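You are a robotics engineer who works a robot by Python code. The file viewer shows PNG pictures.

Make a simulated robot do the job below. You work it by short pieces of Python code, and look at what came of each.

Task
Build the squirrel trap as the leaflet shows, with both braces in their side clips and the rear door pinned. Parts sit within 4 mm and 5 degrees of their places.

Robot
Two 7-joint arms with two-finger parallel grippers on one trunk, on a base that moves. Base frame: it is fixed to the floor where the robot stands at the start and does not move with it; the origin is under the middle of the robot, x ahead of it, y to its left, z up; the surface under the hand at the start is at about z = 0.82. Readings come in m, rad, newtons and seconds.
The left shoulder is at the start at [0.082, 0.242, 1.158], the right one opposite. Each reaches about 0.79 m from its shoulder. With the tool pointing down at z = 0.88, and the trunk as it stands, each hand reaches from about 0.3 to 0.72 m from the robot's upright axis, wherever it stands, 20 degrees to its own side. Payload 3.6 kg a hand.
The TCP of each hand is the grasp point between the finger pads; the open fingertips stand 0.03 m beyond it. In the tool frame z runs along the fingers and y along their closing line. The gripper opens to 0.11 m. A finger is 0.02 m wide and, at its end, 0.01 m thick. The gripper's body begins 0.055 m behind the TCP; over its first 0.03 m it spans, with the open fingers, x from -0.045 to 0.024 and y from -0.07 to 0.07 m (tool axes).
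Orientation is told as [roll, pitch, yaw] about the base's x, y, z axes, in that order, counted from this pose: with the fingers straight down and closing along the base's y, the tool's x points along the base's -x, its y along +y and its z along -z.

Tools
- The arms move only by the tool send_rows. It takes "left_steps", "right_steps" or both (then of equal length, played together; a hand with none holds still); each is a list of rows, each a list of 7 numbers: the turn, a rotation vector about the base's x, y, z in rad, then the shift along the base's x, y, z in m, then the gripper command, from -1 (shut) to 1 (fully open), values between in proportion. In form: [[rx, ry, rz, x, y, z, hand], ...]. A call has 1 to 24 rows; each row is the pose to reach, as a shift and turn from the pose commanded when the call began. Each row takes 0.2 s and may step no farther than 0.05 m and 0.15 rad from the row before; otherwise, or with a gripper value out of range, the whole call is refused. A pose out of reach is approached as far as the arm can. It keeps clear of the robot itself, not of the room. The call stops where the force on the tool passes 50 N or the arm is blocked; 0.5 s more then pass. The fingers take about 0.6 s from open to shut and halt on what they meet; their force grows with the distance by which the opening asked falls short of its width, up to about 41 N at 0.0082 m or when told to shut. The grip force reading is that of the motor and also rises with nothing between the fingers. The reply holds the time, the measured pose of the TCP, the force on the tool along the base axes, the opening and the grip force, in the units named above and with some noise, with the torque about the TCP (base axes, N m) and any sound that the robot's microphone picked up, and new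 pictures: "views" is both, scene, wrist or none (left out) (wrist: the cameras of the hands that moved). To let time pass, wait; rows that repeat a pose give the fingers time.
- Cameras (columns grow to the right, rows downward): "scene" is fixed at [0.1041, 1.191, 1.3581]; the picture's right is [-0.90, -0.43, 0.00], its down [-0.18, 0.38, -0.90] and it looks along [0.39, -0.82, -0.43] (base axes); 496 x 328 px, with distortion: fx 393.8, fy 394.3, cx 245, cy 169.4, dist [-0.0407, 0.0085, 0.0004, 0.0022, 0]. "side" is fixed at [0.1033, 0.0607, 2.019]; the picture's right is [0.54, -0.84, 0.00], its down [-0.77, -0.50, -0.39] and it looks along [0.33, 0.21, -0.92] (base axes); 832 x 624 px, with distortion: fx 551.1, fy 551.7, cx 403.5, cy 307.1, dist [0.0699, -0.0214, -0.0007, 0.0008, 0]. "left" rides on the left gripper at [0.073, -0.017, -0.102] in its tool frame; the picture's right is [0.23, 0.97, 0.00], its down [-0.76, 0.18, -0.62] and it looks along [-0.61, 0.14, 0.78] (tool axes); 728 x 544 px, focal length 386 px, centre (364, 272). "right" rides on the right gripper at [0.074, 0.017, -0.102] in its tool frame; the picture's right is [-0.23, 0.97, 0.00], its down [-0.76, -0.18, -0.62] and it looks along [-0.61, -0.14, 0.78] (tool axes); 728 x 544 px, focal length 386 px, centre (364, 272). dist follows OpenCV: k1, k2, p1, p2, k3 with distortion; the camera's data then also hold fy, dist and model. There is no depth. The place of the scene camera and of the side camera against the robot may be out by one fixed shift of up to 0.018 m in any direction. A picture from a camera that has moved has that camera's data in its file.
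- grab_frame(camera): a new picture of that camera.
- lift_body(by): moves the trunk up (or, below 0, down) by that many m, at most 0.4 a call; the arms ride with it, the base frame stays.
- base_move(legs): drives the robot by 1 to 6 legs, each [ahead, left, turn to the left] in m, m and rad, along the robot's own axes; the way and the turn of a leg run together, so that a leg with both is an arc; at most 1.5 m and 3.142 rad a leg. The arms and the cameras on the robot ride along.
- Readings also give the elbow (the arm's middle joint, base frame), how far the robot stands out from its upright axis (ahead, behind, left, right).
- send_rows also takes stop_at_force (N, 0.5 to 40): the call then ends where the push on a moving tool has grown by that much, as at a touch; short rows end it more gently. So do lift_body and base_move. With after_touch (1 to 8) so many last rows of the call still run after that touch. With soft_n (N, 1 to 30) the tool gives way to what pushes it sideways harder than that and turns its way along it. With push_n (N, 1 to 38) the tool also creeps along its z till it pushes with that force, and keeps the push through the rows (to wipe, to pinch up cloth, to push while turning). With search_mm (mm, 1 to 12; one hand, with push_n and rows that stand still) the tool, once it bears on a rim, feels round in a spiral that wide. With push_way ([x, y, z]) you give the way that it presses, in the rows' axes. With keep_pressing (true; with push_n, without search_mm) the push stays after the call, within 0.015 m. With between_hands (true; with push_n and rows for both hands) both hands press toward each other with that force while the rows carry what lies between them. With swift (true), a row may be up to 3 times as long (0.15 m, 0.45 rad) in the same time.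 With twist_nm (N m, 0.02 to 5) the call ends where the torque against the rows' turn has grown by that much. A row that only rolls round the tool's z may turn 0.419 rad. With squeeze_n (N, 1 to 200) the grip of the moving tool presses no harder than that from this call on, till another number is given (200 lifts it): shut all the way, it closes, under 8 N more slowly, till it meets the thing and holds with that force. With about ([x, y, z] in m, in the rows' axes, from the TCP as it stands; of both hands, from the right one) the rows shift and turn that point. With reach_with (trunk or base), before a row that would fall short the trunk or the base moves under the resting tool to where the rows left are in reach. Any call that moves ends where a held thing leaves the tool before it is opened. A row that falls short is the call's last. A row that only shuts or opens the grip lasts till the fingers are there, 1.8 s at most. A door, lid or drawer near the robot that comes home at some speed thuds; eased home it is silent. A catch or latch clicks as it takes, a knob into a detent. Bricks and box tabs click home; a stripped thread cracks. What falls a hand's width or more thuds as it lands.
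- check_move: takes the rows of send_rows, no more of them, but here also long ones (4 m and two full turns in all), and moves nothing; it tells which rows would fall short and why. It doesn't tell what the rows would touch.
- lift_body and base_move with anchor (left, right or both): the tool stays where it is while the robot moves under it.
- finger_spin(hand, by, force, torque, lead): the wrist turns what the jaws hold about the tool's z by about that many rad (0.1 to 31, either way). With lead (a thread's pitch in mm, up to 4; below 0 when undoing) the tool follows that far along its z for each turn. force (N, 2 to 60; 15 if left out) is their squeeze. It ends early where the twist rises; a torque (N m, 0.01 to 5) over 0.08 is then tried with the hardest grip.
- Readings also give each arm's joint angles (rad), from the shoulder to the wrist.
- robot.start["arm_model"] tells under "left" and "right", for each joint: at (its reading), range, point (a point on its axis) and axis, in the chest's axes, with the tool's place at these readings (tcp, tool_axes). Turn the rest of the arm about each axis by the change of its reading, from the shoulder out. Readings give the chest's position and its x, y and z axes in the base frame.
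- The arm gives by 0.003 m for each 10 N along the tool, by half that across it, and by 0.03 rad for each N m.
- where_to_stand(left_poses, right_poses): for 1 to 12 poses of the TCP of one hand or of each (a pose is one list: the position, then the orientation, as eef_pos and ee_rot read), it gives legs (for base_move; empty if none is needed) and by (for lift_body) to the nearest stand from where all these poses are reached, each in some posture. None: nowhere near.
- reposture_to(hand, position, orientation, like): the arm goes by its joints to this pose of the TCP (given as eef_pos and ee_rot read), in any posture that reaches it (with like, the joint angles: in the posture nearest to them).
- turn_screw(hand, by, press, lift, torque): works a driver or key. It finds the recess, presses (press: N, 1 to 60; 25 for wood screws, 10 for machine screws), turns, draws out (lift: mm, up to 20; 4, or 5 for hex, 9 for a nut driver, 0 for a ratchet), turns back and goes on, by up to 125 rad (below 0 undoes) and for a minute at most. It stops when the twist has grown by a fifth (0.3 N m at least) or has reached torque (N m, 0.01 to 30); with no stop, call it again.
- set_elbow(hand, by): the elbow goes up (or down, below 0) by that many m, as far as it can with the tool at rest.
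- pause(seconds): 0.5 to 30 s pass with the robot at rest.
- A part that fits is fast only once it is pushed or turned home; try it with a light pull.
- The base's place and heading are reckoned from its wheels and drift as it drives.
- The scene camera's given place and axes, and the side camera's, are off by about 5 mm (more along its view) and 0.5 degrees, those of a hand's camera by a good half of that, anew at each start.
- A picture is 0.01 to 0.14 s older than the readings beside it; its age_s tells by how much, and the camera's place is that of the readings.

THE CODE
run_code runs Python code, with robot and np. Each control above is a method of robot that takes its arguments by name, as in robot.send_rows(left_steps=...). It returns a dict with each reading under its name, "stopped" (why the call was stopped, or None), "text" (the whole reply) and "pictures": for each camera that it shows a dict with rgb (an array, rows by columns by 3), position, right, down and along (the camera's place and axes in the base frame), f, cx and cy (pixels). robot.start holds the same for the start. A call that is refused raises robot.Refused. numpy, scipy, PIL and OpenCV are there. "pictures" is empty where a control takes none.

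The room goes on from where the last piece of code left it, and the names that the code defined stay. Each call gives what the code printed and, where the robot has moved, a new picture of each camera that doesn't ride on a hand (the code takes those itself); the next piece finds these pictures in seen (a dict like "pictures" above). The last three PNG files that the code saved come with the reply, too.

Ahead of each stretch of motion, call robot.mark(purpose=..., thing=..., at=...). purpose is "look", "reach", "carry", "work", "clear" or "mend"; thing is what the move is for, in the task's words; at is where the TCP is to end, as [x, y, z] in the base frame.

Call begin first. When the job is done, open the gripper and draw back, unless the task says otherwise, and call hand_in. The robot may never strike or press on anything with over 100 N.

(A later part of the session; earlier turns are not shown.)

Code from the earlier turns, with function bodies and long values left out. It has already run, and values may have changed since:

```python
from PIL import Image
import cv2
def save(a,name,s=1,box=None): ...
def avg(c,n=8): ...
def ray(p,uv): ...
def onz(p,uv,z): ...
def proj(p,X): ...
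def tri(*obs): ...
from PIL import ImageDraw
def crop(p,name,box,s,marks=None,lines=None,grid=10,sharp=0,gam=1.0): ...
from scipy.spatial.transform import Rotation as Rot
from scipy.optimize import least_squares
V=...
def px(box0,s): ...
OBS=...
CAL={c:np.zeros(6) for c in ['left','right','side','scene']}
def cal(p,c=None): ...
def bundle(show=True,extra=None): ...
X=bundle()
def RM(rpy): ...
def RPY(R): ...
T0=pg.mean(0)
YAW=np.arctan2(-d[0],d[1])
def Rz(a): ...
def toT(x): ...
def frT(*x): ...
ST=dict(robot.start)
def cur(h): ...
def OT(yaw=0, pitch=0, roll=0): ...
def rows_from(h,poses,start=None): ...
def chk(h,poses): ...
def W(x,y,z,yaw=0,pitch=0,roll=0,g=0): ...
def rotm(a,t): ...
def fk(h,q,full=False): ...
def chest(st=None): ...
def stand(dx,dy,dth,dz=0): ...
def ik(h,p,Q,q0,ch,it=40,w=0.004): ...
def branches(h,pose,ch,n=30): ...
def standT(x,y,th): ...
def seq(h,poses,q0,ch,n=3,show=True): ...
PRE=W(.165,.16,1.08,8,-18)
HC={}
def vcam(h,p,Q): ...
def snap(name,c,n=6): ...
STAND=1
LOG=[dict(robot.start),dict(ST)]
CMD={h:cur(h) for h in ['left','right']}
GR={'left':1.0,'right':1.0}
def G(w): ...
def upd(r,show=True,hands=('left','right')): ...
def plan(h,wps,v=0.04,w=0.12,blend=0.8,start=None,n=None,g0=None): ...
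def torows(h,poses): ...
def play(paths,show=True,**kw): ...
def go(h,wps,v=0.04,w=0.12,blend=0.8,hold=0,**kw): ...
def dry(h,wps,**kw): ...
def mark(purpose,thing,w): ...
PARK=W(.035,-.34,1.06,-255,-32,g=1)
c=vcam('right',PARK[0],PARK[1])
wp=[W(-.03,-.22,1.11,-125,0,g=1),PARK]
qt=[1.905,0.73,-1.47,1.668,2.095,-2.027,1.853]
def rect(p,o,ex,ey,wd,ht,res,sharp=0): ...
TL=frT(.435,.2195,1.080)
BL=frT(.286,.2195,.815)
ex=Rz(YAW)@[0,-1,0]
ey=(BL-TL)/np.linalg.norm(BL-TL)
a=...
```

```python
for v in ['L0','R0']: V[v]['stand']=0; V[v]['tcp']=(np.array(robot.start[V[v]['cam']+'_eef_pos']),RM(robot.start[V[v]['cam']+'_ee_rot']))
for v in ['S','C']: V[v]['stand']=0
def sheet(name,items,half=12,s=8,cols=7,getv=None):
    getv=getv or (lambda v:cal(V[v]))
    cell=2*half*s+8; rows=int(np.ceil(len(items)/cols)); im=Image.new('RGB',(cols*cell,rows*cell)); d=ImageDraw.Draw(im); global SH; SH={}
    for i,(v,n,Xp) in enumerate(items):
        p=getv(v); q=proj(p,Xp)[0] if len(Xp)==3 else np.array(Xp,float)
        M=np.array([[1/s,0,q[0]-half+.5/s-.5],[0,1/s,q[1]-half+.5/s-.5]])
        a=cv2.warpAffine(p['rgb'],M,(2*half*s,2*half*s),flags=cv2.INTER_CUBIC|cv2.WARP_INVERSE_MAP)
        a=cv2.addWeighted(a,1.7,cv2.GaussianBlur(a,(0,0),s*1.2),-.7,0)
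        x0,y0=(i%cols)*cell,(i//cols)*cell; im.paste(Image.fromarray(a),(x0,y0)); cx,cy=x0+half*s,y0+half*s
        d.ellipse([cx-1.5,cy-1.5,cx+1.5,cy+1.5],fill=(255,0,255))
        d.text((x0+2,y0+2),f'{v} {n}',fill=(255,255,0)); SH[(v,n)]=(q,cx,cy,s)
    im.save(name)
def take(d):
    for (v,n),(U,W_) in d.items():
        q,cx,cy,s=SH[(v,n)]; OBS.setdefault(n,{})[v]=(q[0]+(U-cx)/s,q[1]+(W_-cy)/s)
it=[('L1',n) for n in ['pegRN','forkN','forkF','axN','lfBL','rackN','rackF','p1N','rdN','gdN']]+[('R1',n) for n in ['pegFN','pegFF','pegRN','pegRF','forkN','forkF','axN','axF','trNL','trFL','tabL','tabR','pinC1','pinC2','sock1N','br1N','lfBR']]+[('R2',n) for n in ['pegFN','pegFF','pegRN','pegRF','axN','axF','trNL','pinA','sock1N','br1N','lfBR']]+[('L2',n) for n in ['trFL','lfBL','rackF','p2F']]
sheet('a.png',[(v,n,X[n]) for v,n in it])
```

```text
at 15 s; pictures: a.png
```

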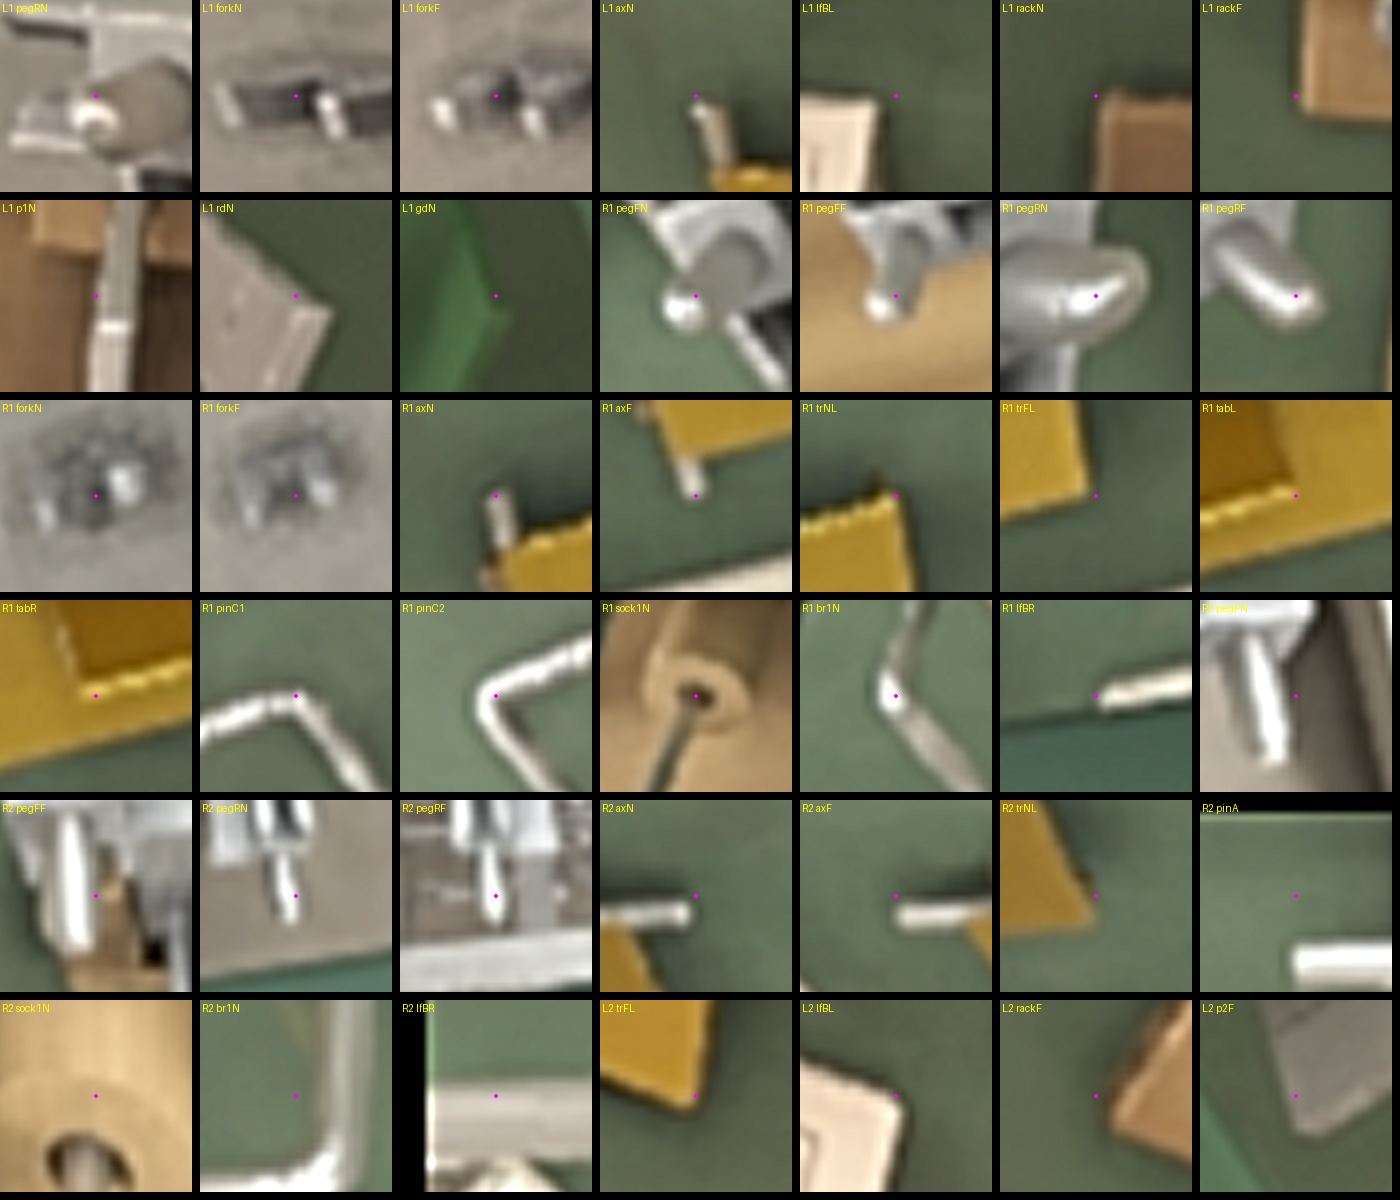

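```python
take({('L1','pegRN'):(93,120),('L1','forkN'):(281,111),('L1','forkF'):(489,116),('L1','axN'):(707,105),('L1','lfBL'):(877,101),('L1','rackN'):(1102,96),('L1','rackF'):(1303,113),
('L1','p1N'):(115,326),('L1','rdN'):(320,312),('L1','gdN'):(503,317),
('R1','pegFN'):(684,308),('R1','pegFF'):(887,305),('R1','pegRN'):(1118,281),('R1','pegRF'):(1302,302),
('R1','forkN'):(86,501),('R1','forkF'):(288,505),('R1','axN'):(499,494),('R1','axF'):(694,495),('R1','trNL'):(897,494),('R1','trFL'):(1089,491),('R1','tabL'):(1297,490),
('R1','tabR'):(83,694),('R1','pinC1'):(298,699),('R1','pinC2'):(483,698),('R1','sock1N'):(697,697),('R1','br1N'):(889,698),('R1','lfBR'):(1099,691),
('R2','pegFN'):(1274,752),('R2','pegFF'):(78,939),('R2','pegRN'):(289,915),('R2','pegRF'):(494,914),('R2','axN'):(688,914),('R2','axF'):(898,916),('R2','trNL'):(1099,926),('R2','pinA'):(1296,960),
('R2','sock1N'):(89,1166),('R2','br1N'):(343,1178),('L2','trFL'):(694,1109),('L2','lfBL'):(904,1106),('L2','rackF'):(1109,1129),('L2','p2F'):(1302,1131)})
OBS['cup']['L2']=(381.6,67.8); OBS['cup']['L1']=(245,277.7); OBS['ring']['R1']=(522.7,95); OBS['ring']['L1']=(181,101.3)
del OBS['blkFN']; del OBS['blkFF']
STT={0:np.zeros(3)}   # transform (x,y,th) of an old stand's frame into the present frame
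DV={}
def pose_of(p):
    R=np.array([p['right'],p['down'],p['along']]).T; u,_,vt=np.linalg.svd(R); R=u@vt; t=np.array(p['position'],float)
    if 'tcp' in p:
        P_,Q=p['tcp']; ht,hR=HC[p['cam']]
        t=(t+P_+Q@ht)/2; R=Rot.from_matrix([R,Q@hR]).mean().as_matrix()
    return t,R
def updHC():
    for h in ['left','right']:
        vs=[p for p in V.values() if p['cam']==h and 'tcp' in p]
        t=np.mean([p['tcp'][1].T@(p['position']-p['tcp'][0]) for p in vs],0)
        R=Rot.from_matrix([p['tcp'][1].T@np.array([p['right'],p['down'],p['along']]).T for p in vs]).mean().as_matrix()
        HC[h]=(t,R)
def cv(v,c=None,stt=None,dv=None,base=None):
    p=V[v]; t,R=base if base is not None else pose_of(p)
    c=CAL[p['cam']] if c is None else c; dv=DV.get(v,np.zeros(6)) if dv is None else dv
    t=t+R@c[:3]+dv[:3]; R=Rot.from_rotvec(dv[3:]).as_matrix()@R@Rot.from_rotvec(c[3:6]).as_matrix()
    if p['cam'] in('left','right') and p['stand']!=STAND:
        s=STT[p['stand']] if stt is None else stt; Z=Rz(s[2]); piv=np.array([.4,.3,0]); t=Z@(t-piv)+piv+[s[0],s[1],0]; R=Z@R
    q={k:p[k] for k in p if k in('rgb','f','fy','cx','cy','dist','cam')}; q['position']=t; q['right'],q['down'],q['along']=R.T
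    return q
from scipy.sparse import lil_matrix
def bundle(show=True,extra=None,thr=1.0):
    updHC()
    names=[n for n in OBS if len(OBS[n])>1]; cams=list(CAL); sts=list(STT)
    vs=[v for v in V if any(v in OBS[n] for n in names)]; hv=[v for v in vs if V[v]['cam'] in('left','right')]
    B={v:pose_of(V[v]) for v in vs}; CV={v:cv(v) for v in vs}
    X0=[tri(*[(CV[v],uv) for v,uv in OBS[n].items()])[0] for n in names]
    x0=np.r_[np.concatenate([CAL[c] for c in cams]),np.concatenate([STT[s] for s in sts]),np.concatenate([DV.get(v,np.zeros(6)) for v in hv]),np.ravel(X0)]
    o1=24;o2=o1+3*len(sts);o3=o2+6*len(hv)
    byv={v:([i for i,n in enumerate(names) if v in OBS[n]],np.array([OBS[n][v] for n in names if v in OBS[n]])) for v in vs}
    def un(x): return {c:x[6*i:6*i+6] for i,c in enumerate(cams)},{s:x[o1+3*i:o1+3*i+3] for i,s in enumerate(sts)},{v:x[o2+6*i:o2+6*i+6] for i,v in enumerate(hv)},x[o3:].reshape(-1,3)
    def f(x):
        C,S_,D,Xp=un(x); r=[]
        for v,(idx,uv) in byv.items():
            r.append(((proj(cv(v,C[V[v]['cam']],S_.get(V[v]['stand']),D.get(v,np.zeros(6)),B[v]),Xp[idx])-uv)/0.5).ravel())
        r=[np.concatenate(r)]; r[0]=np.sign(r[0])*np.sqrt(8*(np.sqrt(1+r[0]**2/4)-1))
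        for c in cams:
            h=c in('left','right')
            r.append(C[c][:3]/(0.002 if h else 0.012)); r.append(C[c][3:]/(0.004 if h else 0.008))
        for s in sts: r.append(S_[s]/[.006,.006,.01])
        for v in hv: r.append(D[v]/[.0005,.0005,.0005,.0012,.0012,.0012])
        if extra: r.append(extra(dict(zip(names,Xp))))
        return np.concatenate(r)
    s=least_squares(f,x0,x_scale=0.001,max_nfev=12)
    C,S_,D,Xp=un(s.x); CAL.update(C);STT.update(S_);DV.update(D); Xn=dict(zip(names,Xp))
    cov=np.sqrt(np.diag(np.linalg.inv(s.jac.T@s.jac)))
    if show:
        for i,c in enumerate(cams): print(c,(CAL[c]*1000).round(1),'+-',(cov[6*i:6*i+6]*1000).round(1))
        print({k:(v*1000).round(1) for k,v in STT.items()},{k:(v*1000).round(1).tolist() for k,v in DV.items()} if show>1 else '')
        for j,n in enumerate(names):
            res={v:np.round(proj(cv(v),Xn[n])[0]-uv,1).tolist() for v,uv in OBS[n].items()}
            bad={v:e for v,e in res.items() if max(map(abs,e))>thr}
            if show>1 or bad: print(n,toT(Xn[n]),'+-',(cov[o3+3*j:o3+3*j+3]*1000).round(1),bad)
    return Xn
def setT():
    global T0,YAW
    pg=np.array([X[k] for k in ['pegFN','pegRN','pegRF','pegFF']]); T0=pg.mean(0); T0[2]=0
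    d=(pg[1]+pg[2]-pg[0]-pg[3])/2; YAW=np.arctan2(-d[0],d[1]); print('T0',T0,'yaw',np.degrees(YAW))
X=bundle(show=0); setT(); X=bundle(show=2)
```

```text
T0 [0.3972 0.3084 0.    ] yaw 6.945215826024052
left [-0.2  0.5 -1.8  2.1  2.3  3. ] +- [1.3 1.3 1.  1.8 1.8 1.7]
right [ 2.4 -1.1 -0.1  0.6 -0.5 -0.4] +- [0.8 1.3 1.  1.5 1.6 1.5]
side [ 6.9 14.6  1.9  2.9 -8.2 -3. ] +- [4.4 4.2 2.7 3.3 3.5 1.8]
scene [11.7  2.9  3.7  1.2  4.7  5.9] +- [2.2 2.7 2.9 2.3 2.1 2.6]
{0: array([ 0.7,  1.1, -0.6])} {'L0': [0.2, -0.1, 0.5, 0.2, 1.1, -0.1], 'R0': [-0.2, 0.1, 0.2, -0.3, 0.6, 0.4], 'L1': [-0.2, -0.1, -0.1, -0.0, -1.2, -0.5], 'R1': [0.2, -0.0, -0.3, 0.3, -0.6, -1.1], 'R2': [-0.0, -0.1, -0.1, 0.1, -0.4, 0.6], 'L2': [-0.0, 0.2, -0.3, -0.1, 0.3, 0.5]}
pegFN [-0.0698 -0.1704  0.9764] +- [0.8 0.7 1.5] {}
pegRN [-0.0701  0.1697  0.9774] +- [0.9 1.  1.6] {}
pegRF [0.0701 0.1699 0.9767] +- [0.9 1.1 1.7] {}
pegFF [ 0.0698 -0.1692  0.9766] +- [0.7 0.7 1.5] {}
trNL [0.1476 0.0868 0.8282] +- [0.9 1.  2. ] {}
trFL [0.2417 0.0868 0.8296] +- [1. 1. 2.] {}
trNR [ 0.1478 -0.0014  0.8288] +- [1.1 1.  2.2] {}
trFR [ 0.2399 -0.001   0.8312] +- [1.5 1.1 2.3] {}
axN [0.1384 0.0007 0.8266] +- [0.8 0.9 1.9] {}
axF [0.2533 0.0003 0.8264] +- [0.9 1.  2. ] {}
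tabL [0.1955 0.0517 0.8668] +- [1.  1.  1.9] {}
tabR [0.1962 0.03   0.8667] +- [1.  1.  1.9] {'S': [1.2, 0.4]}
pinA [ 0.0611 -0.26    0.8357] +- [0.8 0.7 1.8] {}
pinB [ 0.0606 -0.3189  0.8376] +- [1.1 1.1 2.2] {}
pinC1 [-0.0985 -0.2604  0.8366] +- [1.  0.9 2.1] {}
pinC2 [-0.0986 -0.3188  0.8361] +- [1.  1.1 2.2] {}
sock1N [ 0.1193 -0.2625  0.8555] +- [0.7 0.7 1.8] {}
sock2N [ 0.1185 -0.3162  0.8558] +- [1.2 1.1 2.2] {}
br1N [ 0.1195 -0.265   0.9402] +- [0.7 0.7 1.6] {}
br1F [ 0.2805 -0.2644  0.9397] +- [1.7 1.3 2.6] {}
br2F [ 0.2807 -0.314   0.9375] +- [1.8 1.4 2.7] {}
bb1 [ 0.1058 -0.3344  0.8229] +- [1.3 1.2 2.4] {}
bb2 [ 0.1053 -0.2437  0.8227] +- [1.2 0.9 2.3] {}
lfBR [ 0.2832 -0.2049  0.8216] +- [1.4 0.9 2.2] {}
lfBL [0.2801 0.2171 0.82  ] +- [1.5 1.4 2.5] {}
lfTL [0.4303 0.2173 1.0833] +- [1.7 1.7 2.1] {}
lfTR [ 0.4351 -0.203   1.0805] +- [2.  1.4 2.5] {}
ring [-0.0008  0.128   0.831 ] +- [0.9 1.  2. ] {}
cup [0.2234 0.1786 0.8457] +- [1.1 1.2 2.1] {'L0': [-0.0, -1.2]}
forkF [ 0.0511 -0.0001  0.8384] +- [0.8 0.8 1.8] {'L0': [-0.9, 1.3]}
forkN [-0.0504 -0.0003  0.8388] +- [0.9 0.9 2.1] {}
rackN [-0.0788  0.2753  0.8246] +- [1.1 1.3 2. ] {}
rackF [0.2784 0.2759 0.826 ] +- [1.5 1.5 2.4] {}
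p1N [-0.0621  0.3077  0.9652] +- [1.1 1.3 1.7] {}
p1F [0.2636 0.3082 0.9662] +- [1.5 1.7 2.1] {}
p2F [0.2642 0.3898 0.9655] +- [1.2 1.8 1.8] {}
gdN [0.1278 0.4686 0.9672] +- [1.2 1.7 1.8] {}
gdF [0.2543 0.4697 0.9658] +- [1.6 2.  2.1] {}
rdF [0.0731 0.4693 0.9669] +- [1.4 1.9 2. ] {}
rdN [-0.0525  0.4682  0.9671] +- [1.2 1.7 1.9] {}
blkRN [-0.0994  0.2     0.8277] +- [1.1 1.2 2.1] {}
blkFN2 [-0.0449 -0.1997  0.8255] +- [ 3.5  1.9 14.2] {}
roofA [ 0.0238 -0.4879  0.8171] +- [2.3 2.2 4.8] {}
roofB [ 0.0208 -0.6247  0.8238] +- [2.1 2.7 3.8] {}
at 15 s; pictures: none, as the robot has not moved
```

```python
def top(v,cx,cy,z,half,res,sharp=.6,tick=0.005,p=None):
    # picture of the plane z in the trap frame: up = +x, left = +y
    ex=Rz(YAW)@[0,-1,0];ey=Rz(YAW)@[-1,0,0]
    a=rect(p or cv(v),frT(cx+half,cy+half,z),ex,ey,2*half,2*half,res,sharp)
    im=Image.fromarray(a);d=ImageDraw.Draw(im);n=int(half/tick);c=half/res
    for i in range(-n,n+1):
        for j in range(-n,n+1):
            x,y=c+i*tick/res,c+j*tick/res; r=2 if i==j==0 else .6
            d.ellipse([x-r,y-r,x+r,y+r],fill=(255,0,255))
    d.text((3,3),f'{v} ({cx:.4f},{cy:.4f},{z:.4f})',fill=(255,255,0))
    return np.array(im)
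def grid(ims,cols,name):
    h=max(i.shape[0] for i in ims);w=max(i.shape[1] for i in ims);rows=int(np.ceil(len(ims)/cols));A=np.zeros((rows*h,cols*w,3),np.uint8)
    for k,i in enumerate(ims): A[(k//cols)*h:(k//cols)*h+i.shape[0],(k%cols)*w:(k%cols)*w+i.shape[1]]=i
    save(A,name)
grid([top(v,x,y,.9655,.025,.000125) for v,x,y in [('R0',-.07,-.17),('L0',-.07,-.17),('L0',-.07,.17),('L1',-.07,.17),('L0',.07,.17),('R1',.07,.17)]],3,'a.png')
grid([top(v,x,y,z,.04,.0002) for v,x,y,z in [('L2',.2234,.1786,.846),('L1',.2234,.1786,.846),('L0',.2234,.1786,.846),('L0',0,.129,.829),('L1',0,.129,.829),('R1',0,.129,.829)]],3,'b.png')
```

```text
at 15 s; pictures: a.png, b.png
```

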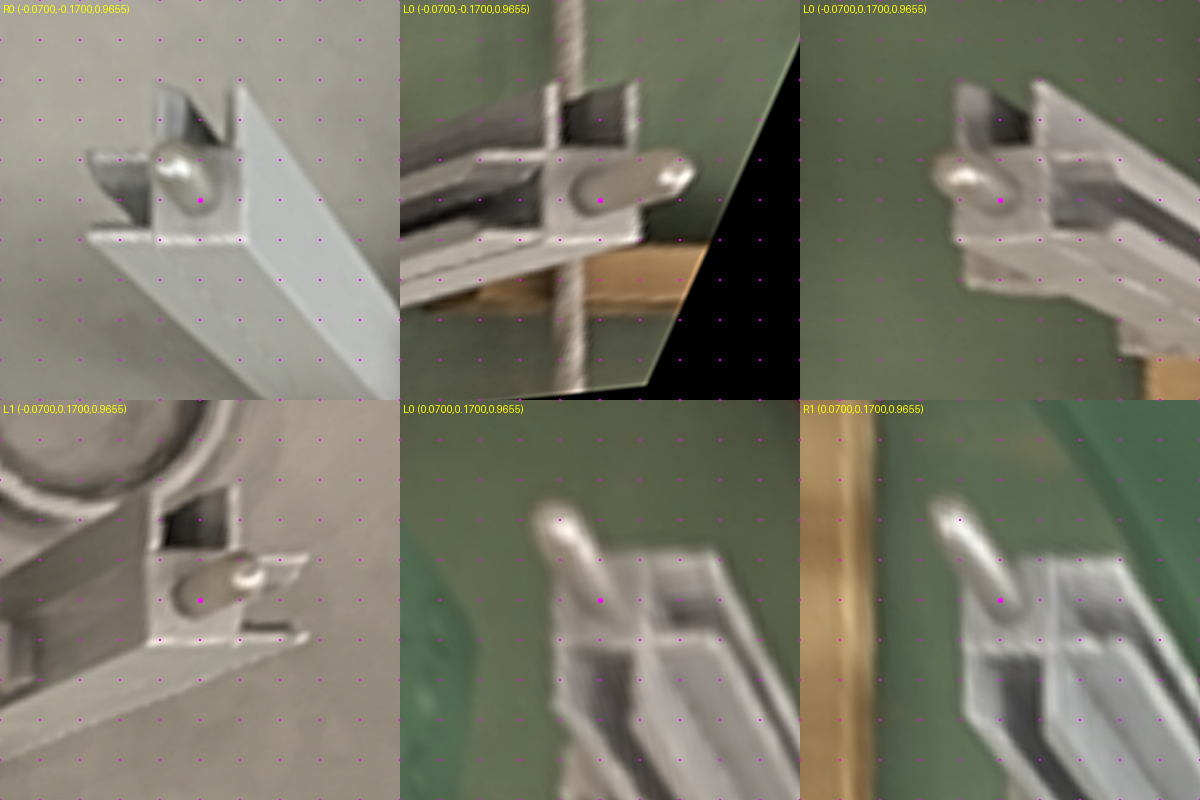

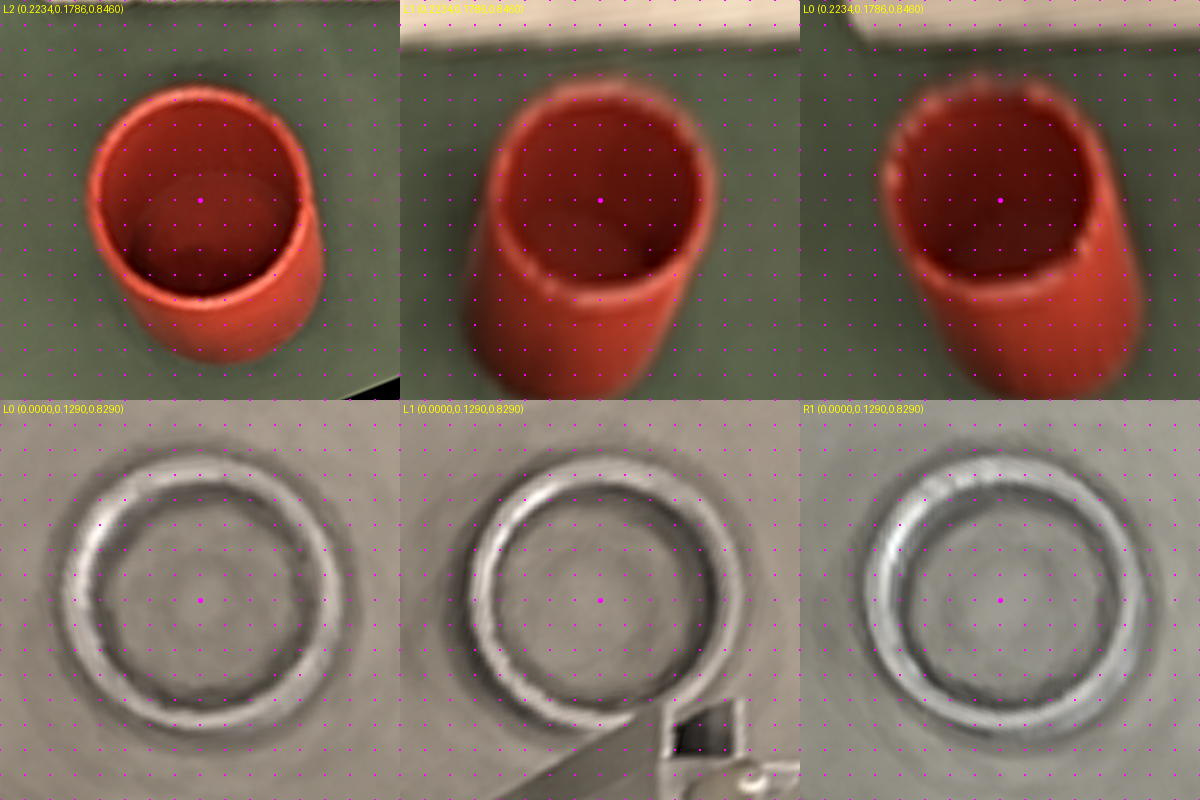

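```python
cx_,cy_=.2226,.1786
wp=[W(cx_-.003,cy_,.95,10,0,g=G(.075)),W(cx_,cy_,.863,10,g=G(.07))]
dry('left',wp)
mark('reach','bait cup',wp[-1])
r=go('left',wp)
snap('L3','left')
def ring3(cx,cy,z,r,n=40): t=np.linspace(0,2*np.pi,n); return frT(np.c_[cx+r*np.cos(t),cy+r*np.sin(t),np.full(n,z)])
crop(cv('L3'),'a.png',(0,0,728,400),2,grid=20,lines=[ring3(cx_,cy_,.849,.0225),ring3(cx_,cy_,.818,.0225)])
```

```text
8 rows; every row is in reach
t 16.9 stopped: None
  left T [0.2228 0.1796 0.8627] rpy [-0.06  0.11 10.24] F [0.7, 0.3, 0.5] M [0.01, 0.0, 0.04] open 0.0698 grip 0.2 q [1.501, 0.508, -1.449, 1.014, 1.934, -1.761, 1.344]
  > left joints allow a turn about the tool's z of: [4.363, -1.745]
  meas-cmd mm [ 0.2  1.  -0.3] deg [-0.08  0.1   0.24]
L3 cam in tool [ 0.0745 -0.0166 -0.1016]
at 17 s; pictures: scene, side, a.png
```

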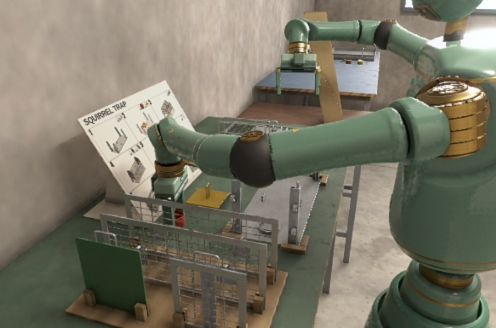

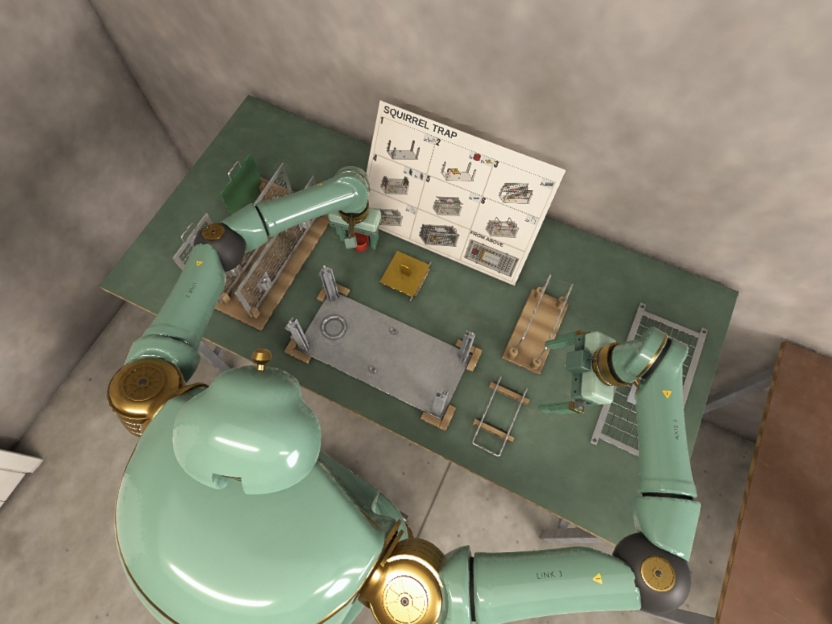

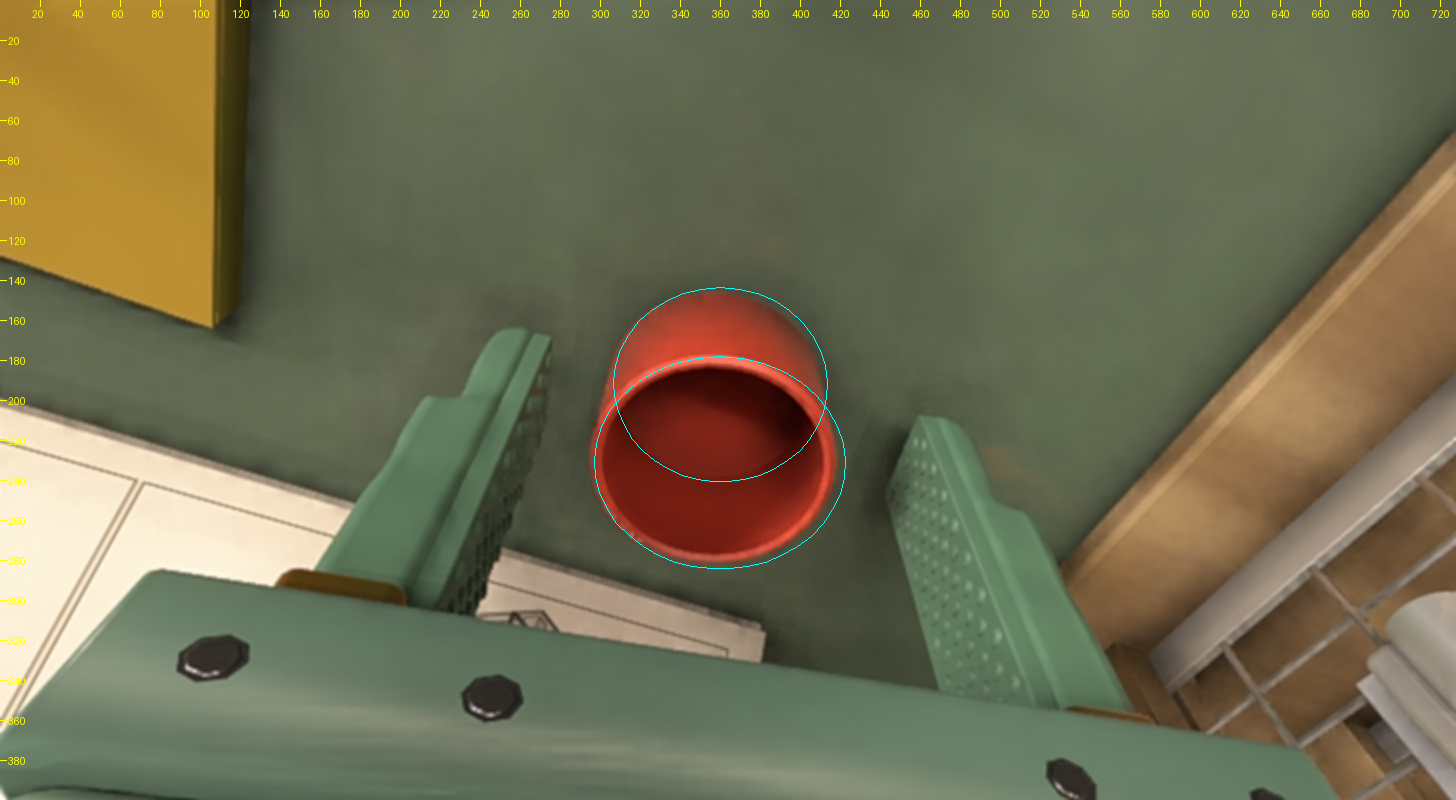

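```python
def grip(h,g,n=1,**kw):
    p,Q=CMD[h]; return play({h:[(p,Q,g)]*n},**kw)
r=grip('left',-1,squeeze_n=15)
snap('L4','left')
wp=[W(cx_,cy_,.97,10,g=-1),W(.15,.16,1.06,10,g=-1),W(0,.128,1.06,10,g=-1),W(0,.128,.99,10,g=-1)]
mark('carry','bait cup',W(0,.128,.866))
if 0.038<ST['left_opening']<0.048:
    r=go('left',wp)
    snap('L5','left');snap('R5','right')
    crop(cv('L5'),'a.png',(0,0,728,400),2,grid=20,lines=[ring3(0,.128,.831,.026)])
crop(cv('L4'),'b.png',(220,120,520,330),5,grid=10,lines=[ring3(cx_,cy_,.849,.022)])
```

```text
t 19.4 stopped: None
  left T [0.2225 0.1783 0.863 ] rpy [ 0.17  0.   10.24] F [-0.6, 0.1, 2.1] M [0.02, -0.06, 0.03] open 0.0434 grip 12.5 q [1.501, 0.508, -1.45, 1.019, 1.93, -1.761, 1.349]
  > left joints allow a turn about the tool's z of: [4.363, -1.745]
  meas-cmd mm [-0.1 -0.3  0. ] deg [0.17 0.03 0.24]
L4 cam in tool [ 0.074  -0.0168 -0.1012]
t 22.5 stopped: None
  left T [-0.0001  0.1288  0.9902] rpy [-0.11  0.06 10.13] F [-0.6, 0.5, -0.7] M [0.02, 0.02, -0.01] open 0.0434 grip 11.9 q [1.857, 0.827, -1.616, 2.164, 2.258, -1.89, 2.236]
  > left joints allow a turn about the tool's z of: [5.76, -1.222]
  meas-cmd mm [-0.1  0.8  0.2] deg [-0.12  0.04  0.13]
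L5 cam in tool [ 0.0744 -0.0164 -0.1021]
R5 cam in tool [ 0.0721  0.0163 -0.1017]
at 23 s; pictures: scene, side, a.png, b.png
```

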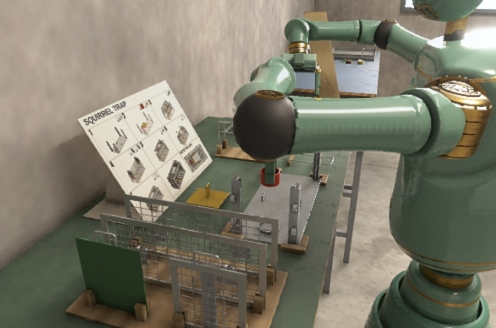

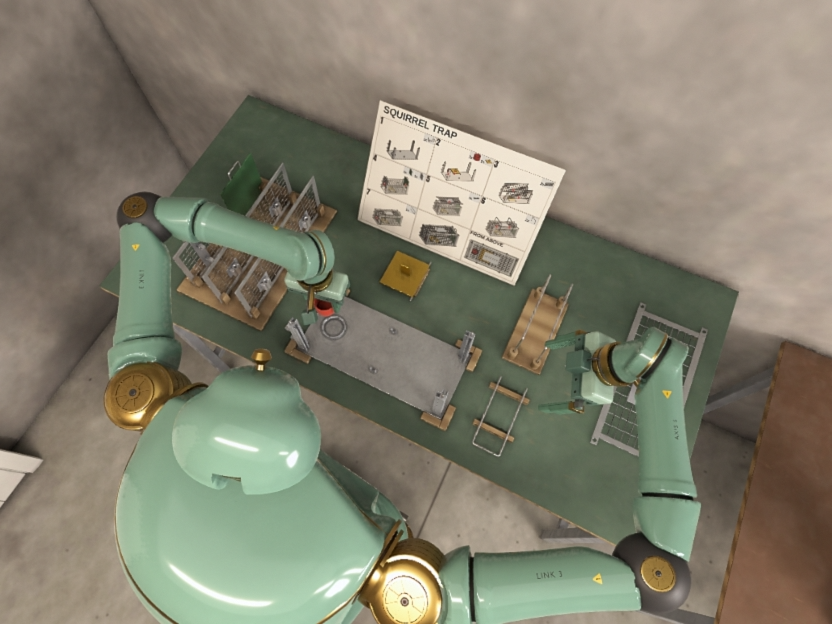

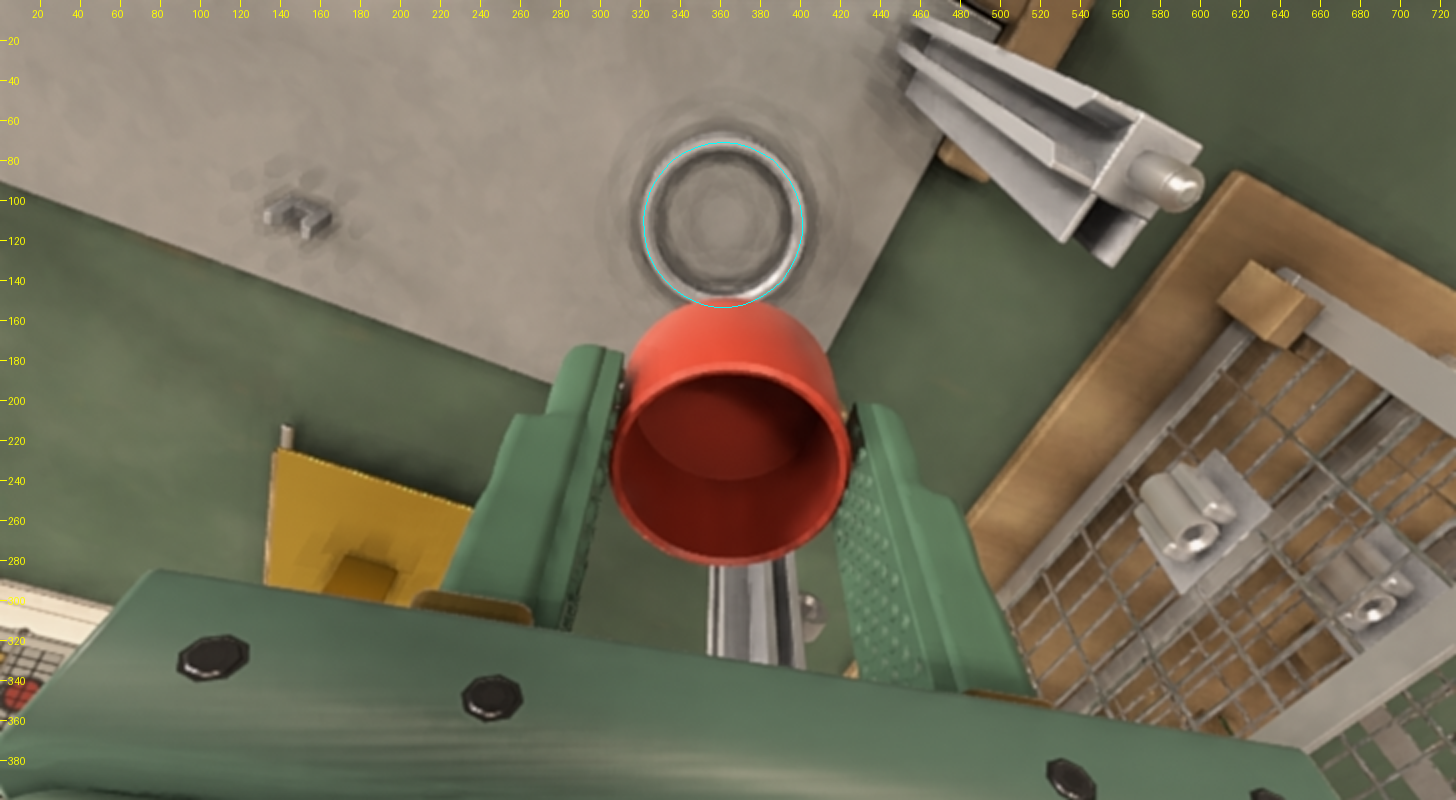

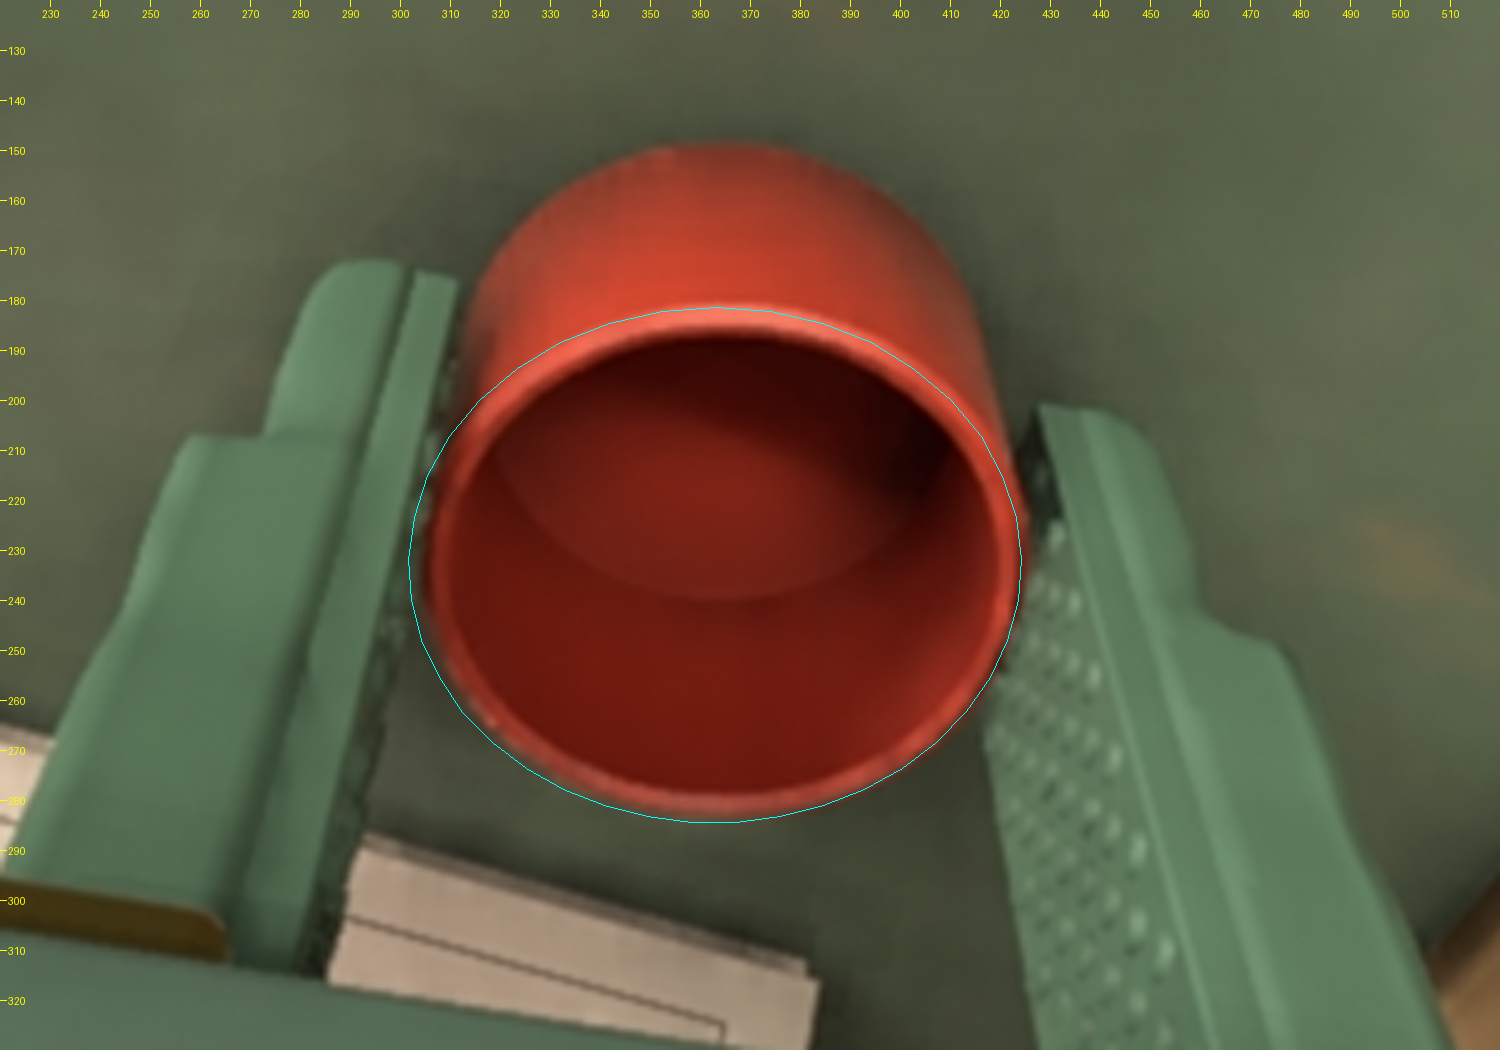

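```python
def toolcam(h,c=None):
    c=CAL[h] if c is None else c; t,R=HC[h]; R2=R@Rot.from_rotvec(c[3:]).as_matrix()
    return dict(position=t+R@c[:3],right=R2[:,0],down=R2[:,1],along=R2[:,2],f=386.1,cx=364,cy=272)
OPEN={'L0':.1103,'L3':.0698,'L4':.0434,'R0':.1098}
it=[]
for v,o in OPEN.items():
    for s in(-1,1):
        for xs in(1,-1):
            if v=='L4' and xs<0: continue
            it.append((v,f'f{s}{xs}',proj(toolcam(V[v]['cam']),[xs*.01,s*(o+.001)/2,.03])[0]))
# post top corners
PC={}
for nm,sx,sy in [('FN',-1,-1),('FF',1,-1),('RN',-1,1),('RF',1,1)]:
    PC[nm+'o']=frT(sx*.0755,sy*.1755,.967); PC[nm+'s']=frT(sx*.0755,sy*.156,.967); PC[nm+'d']=frT(sx*.056,sy*.1755,.967)
for v,ps in [('L5',['RN']),('L1',['RN']),('L0',['RN','FN','RF']),('R0',['FN']),('R1',['RF']),('R2',['FN','FF'])]:
    for nm in ps:
        for k in 'od': it.append((v,nm+k,PC[nm+k]))
it+=[('L5',n,X[n]) for n in ['pegRN','forkF','axN','rackN']]+[('L3',n,X[n]) for n in ['trFL','lfBL']]
sheet('a.png',it)
```

```text
at 23 s; pictures: a.png
```

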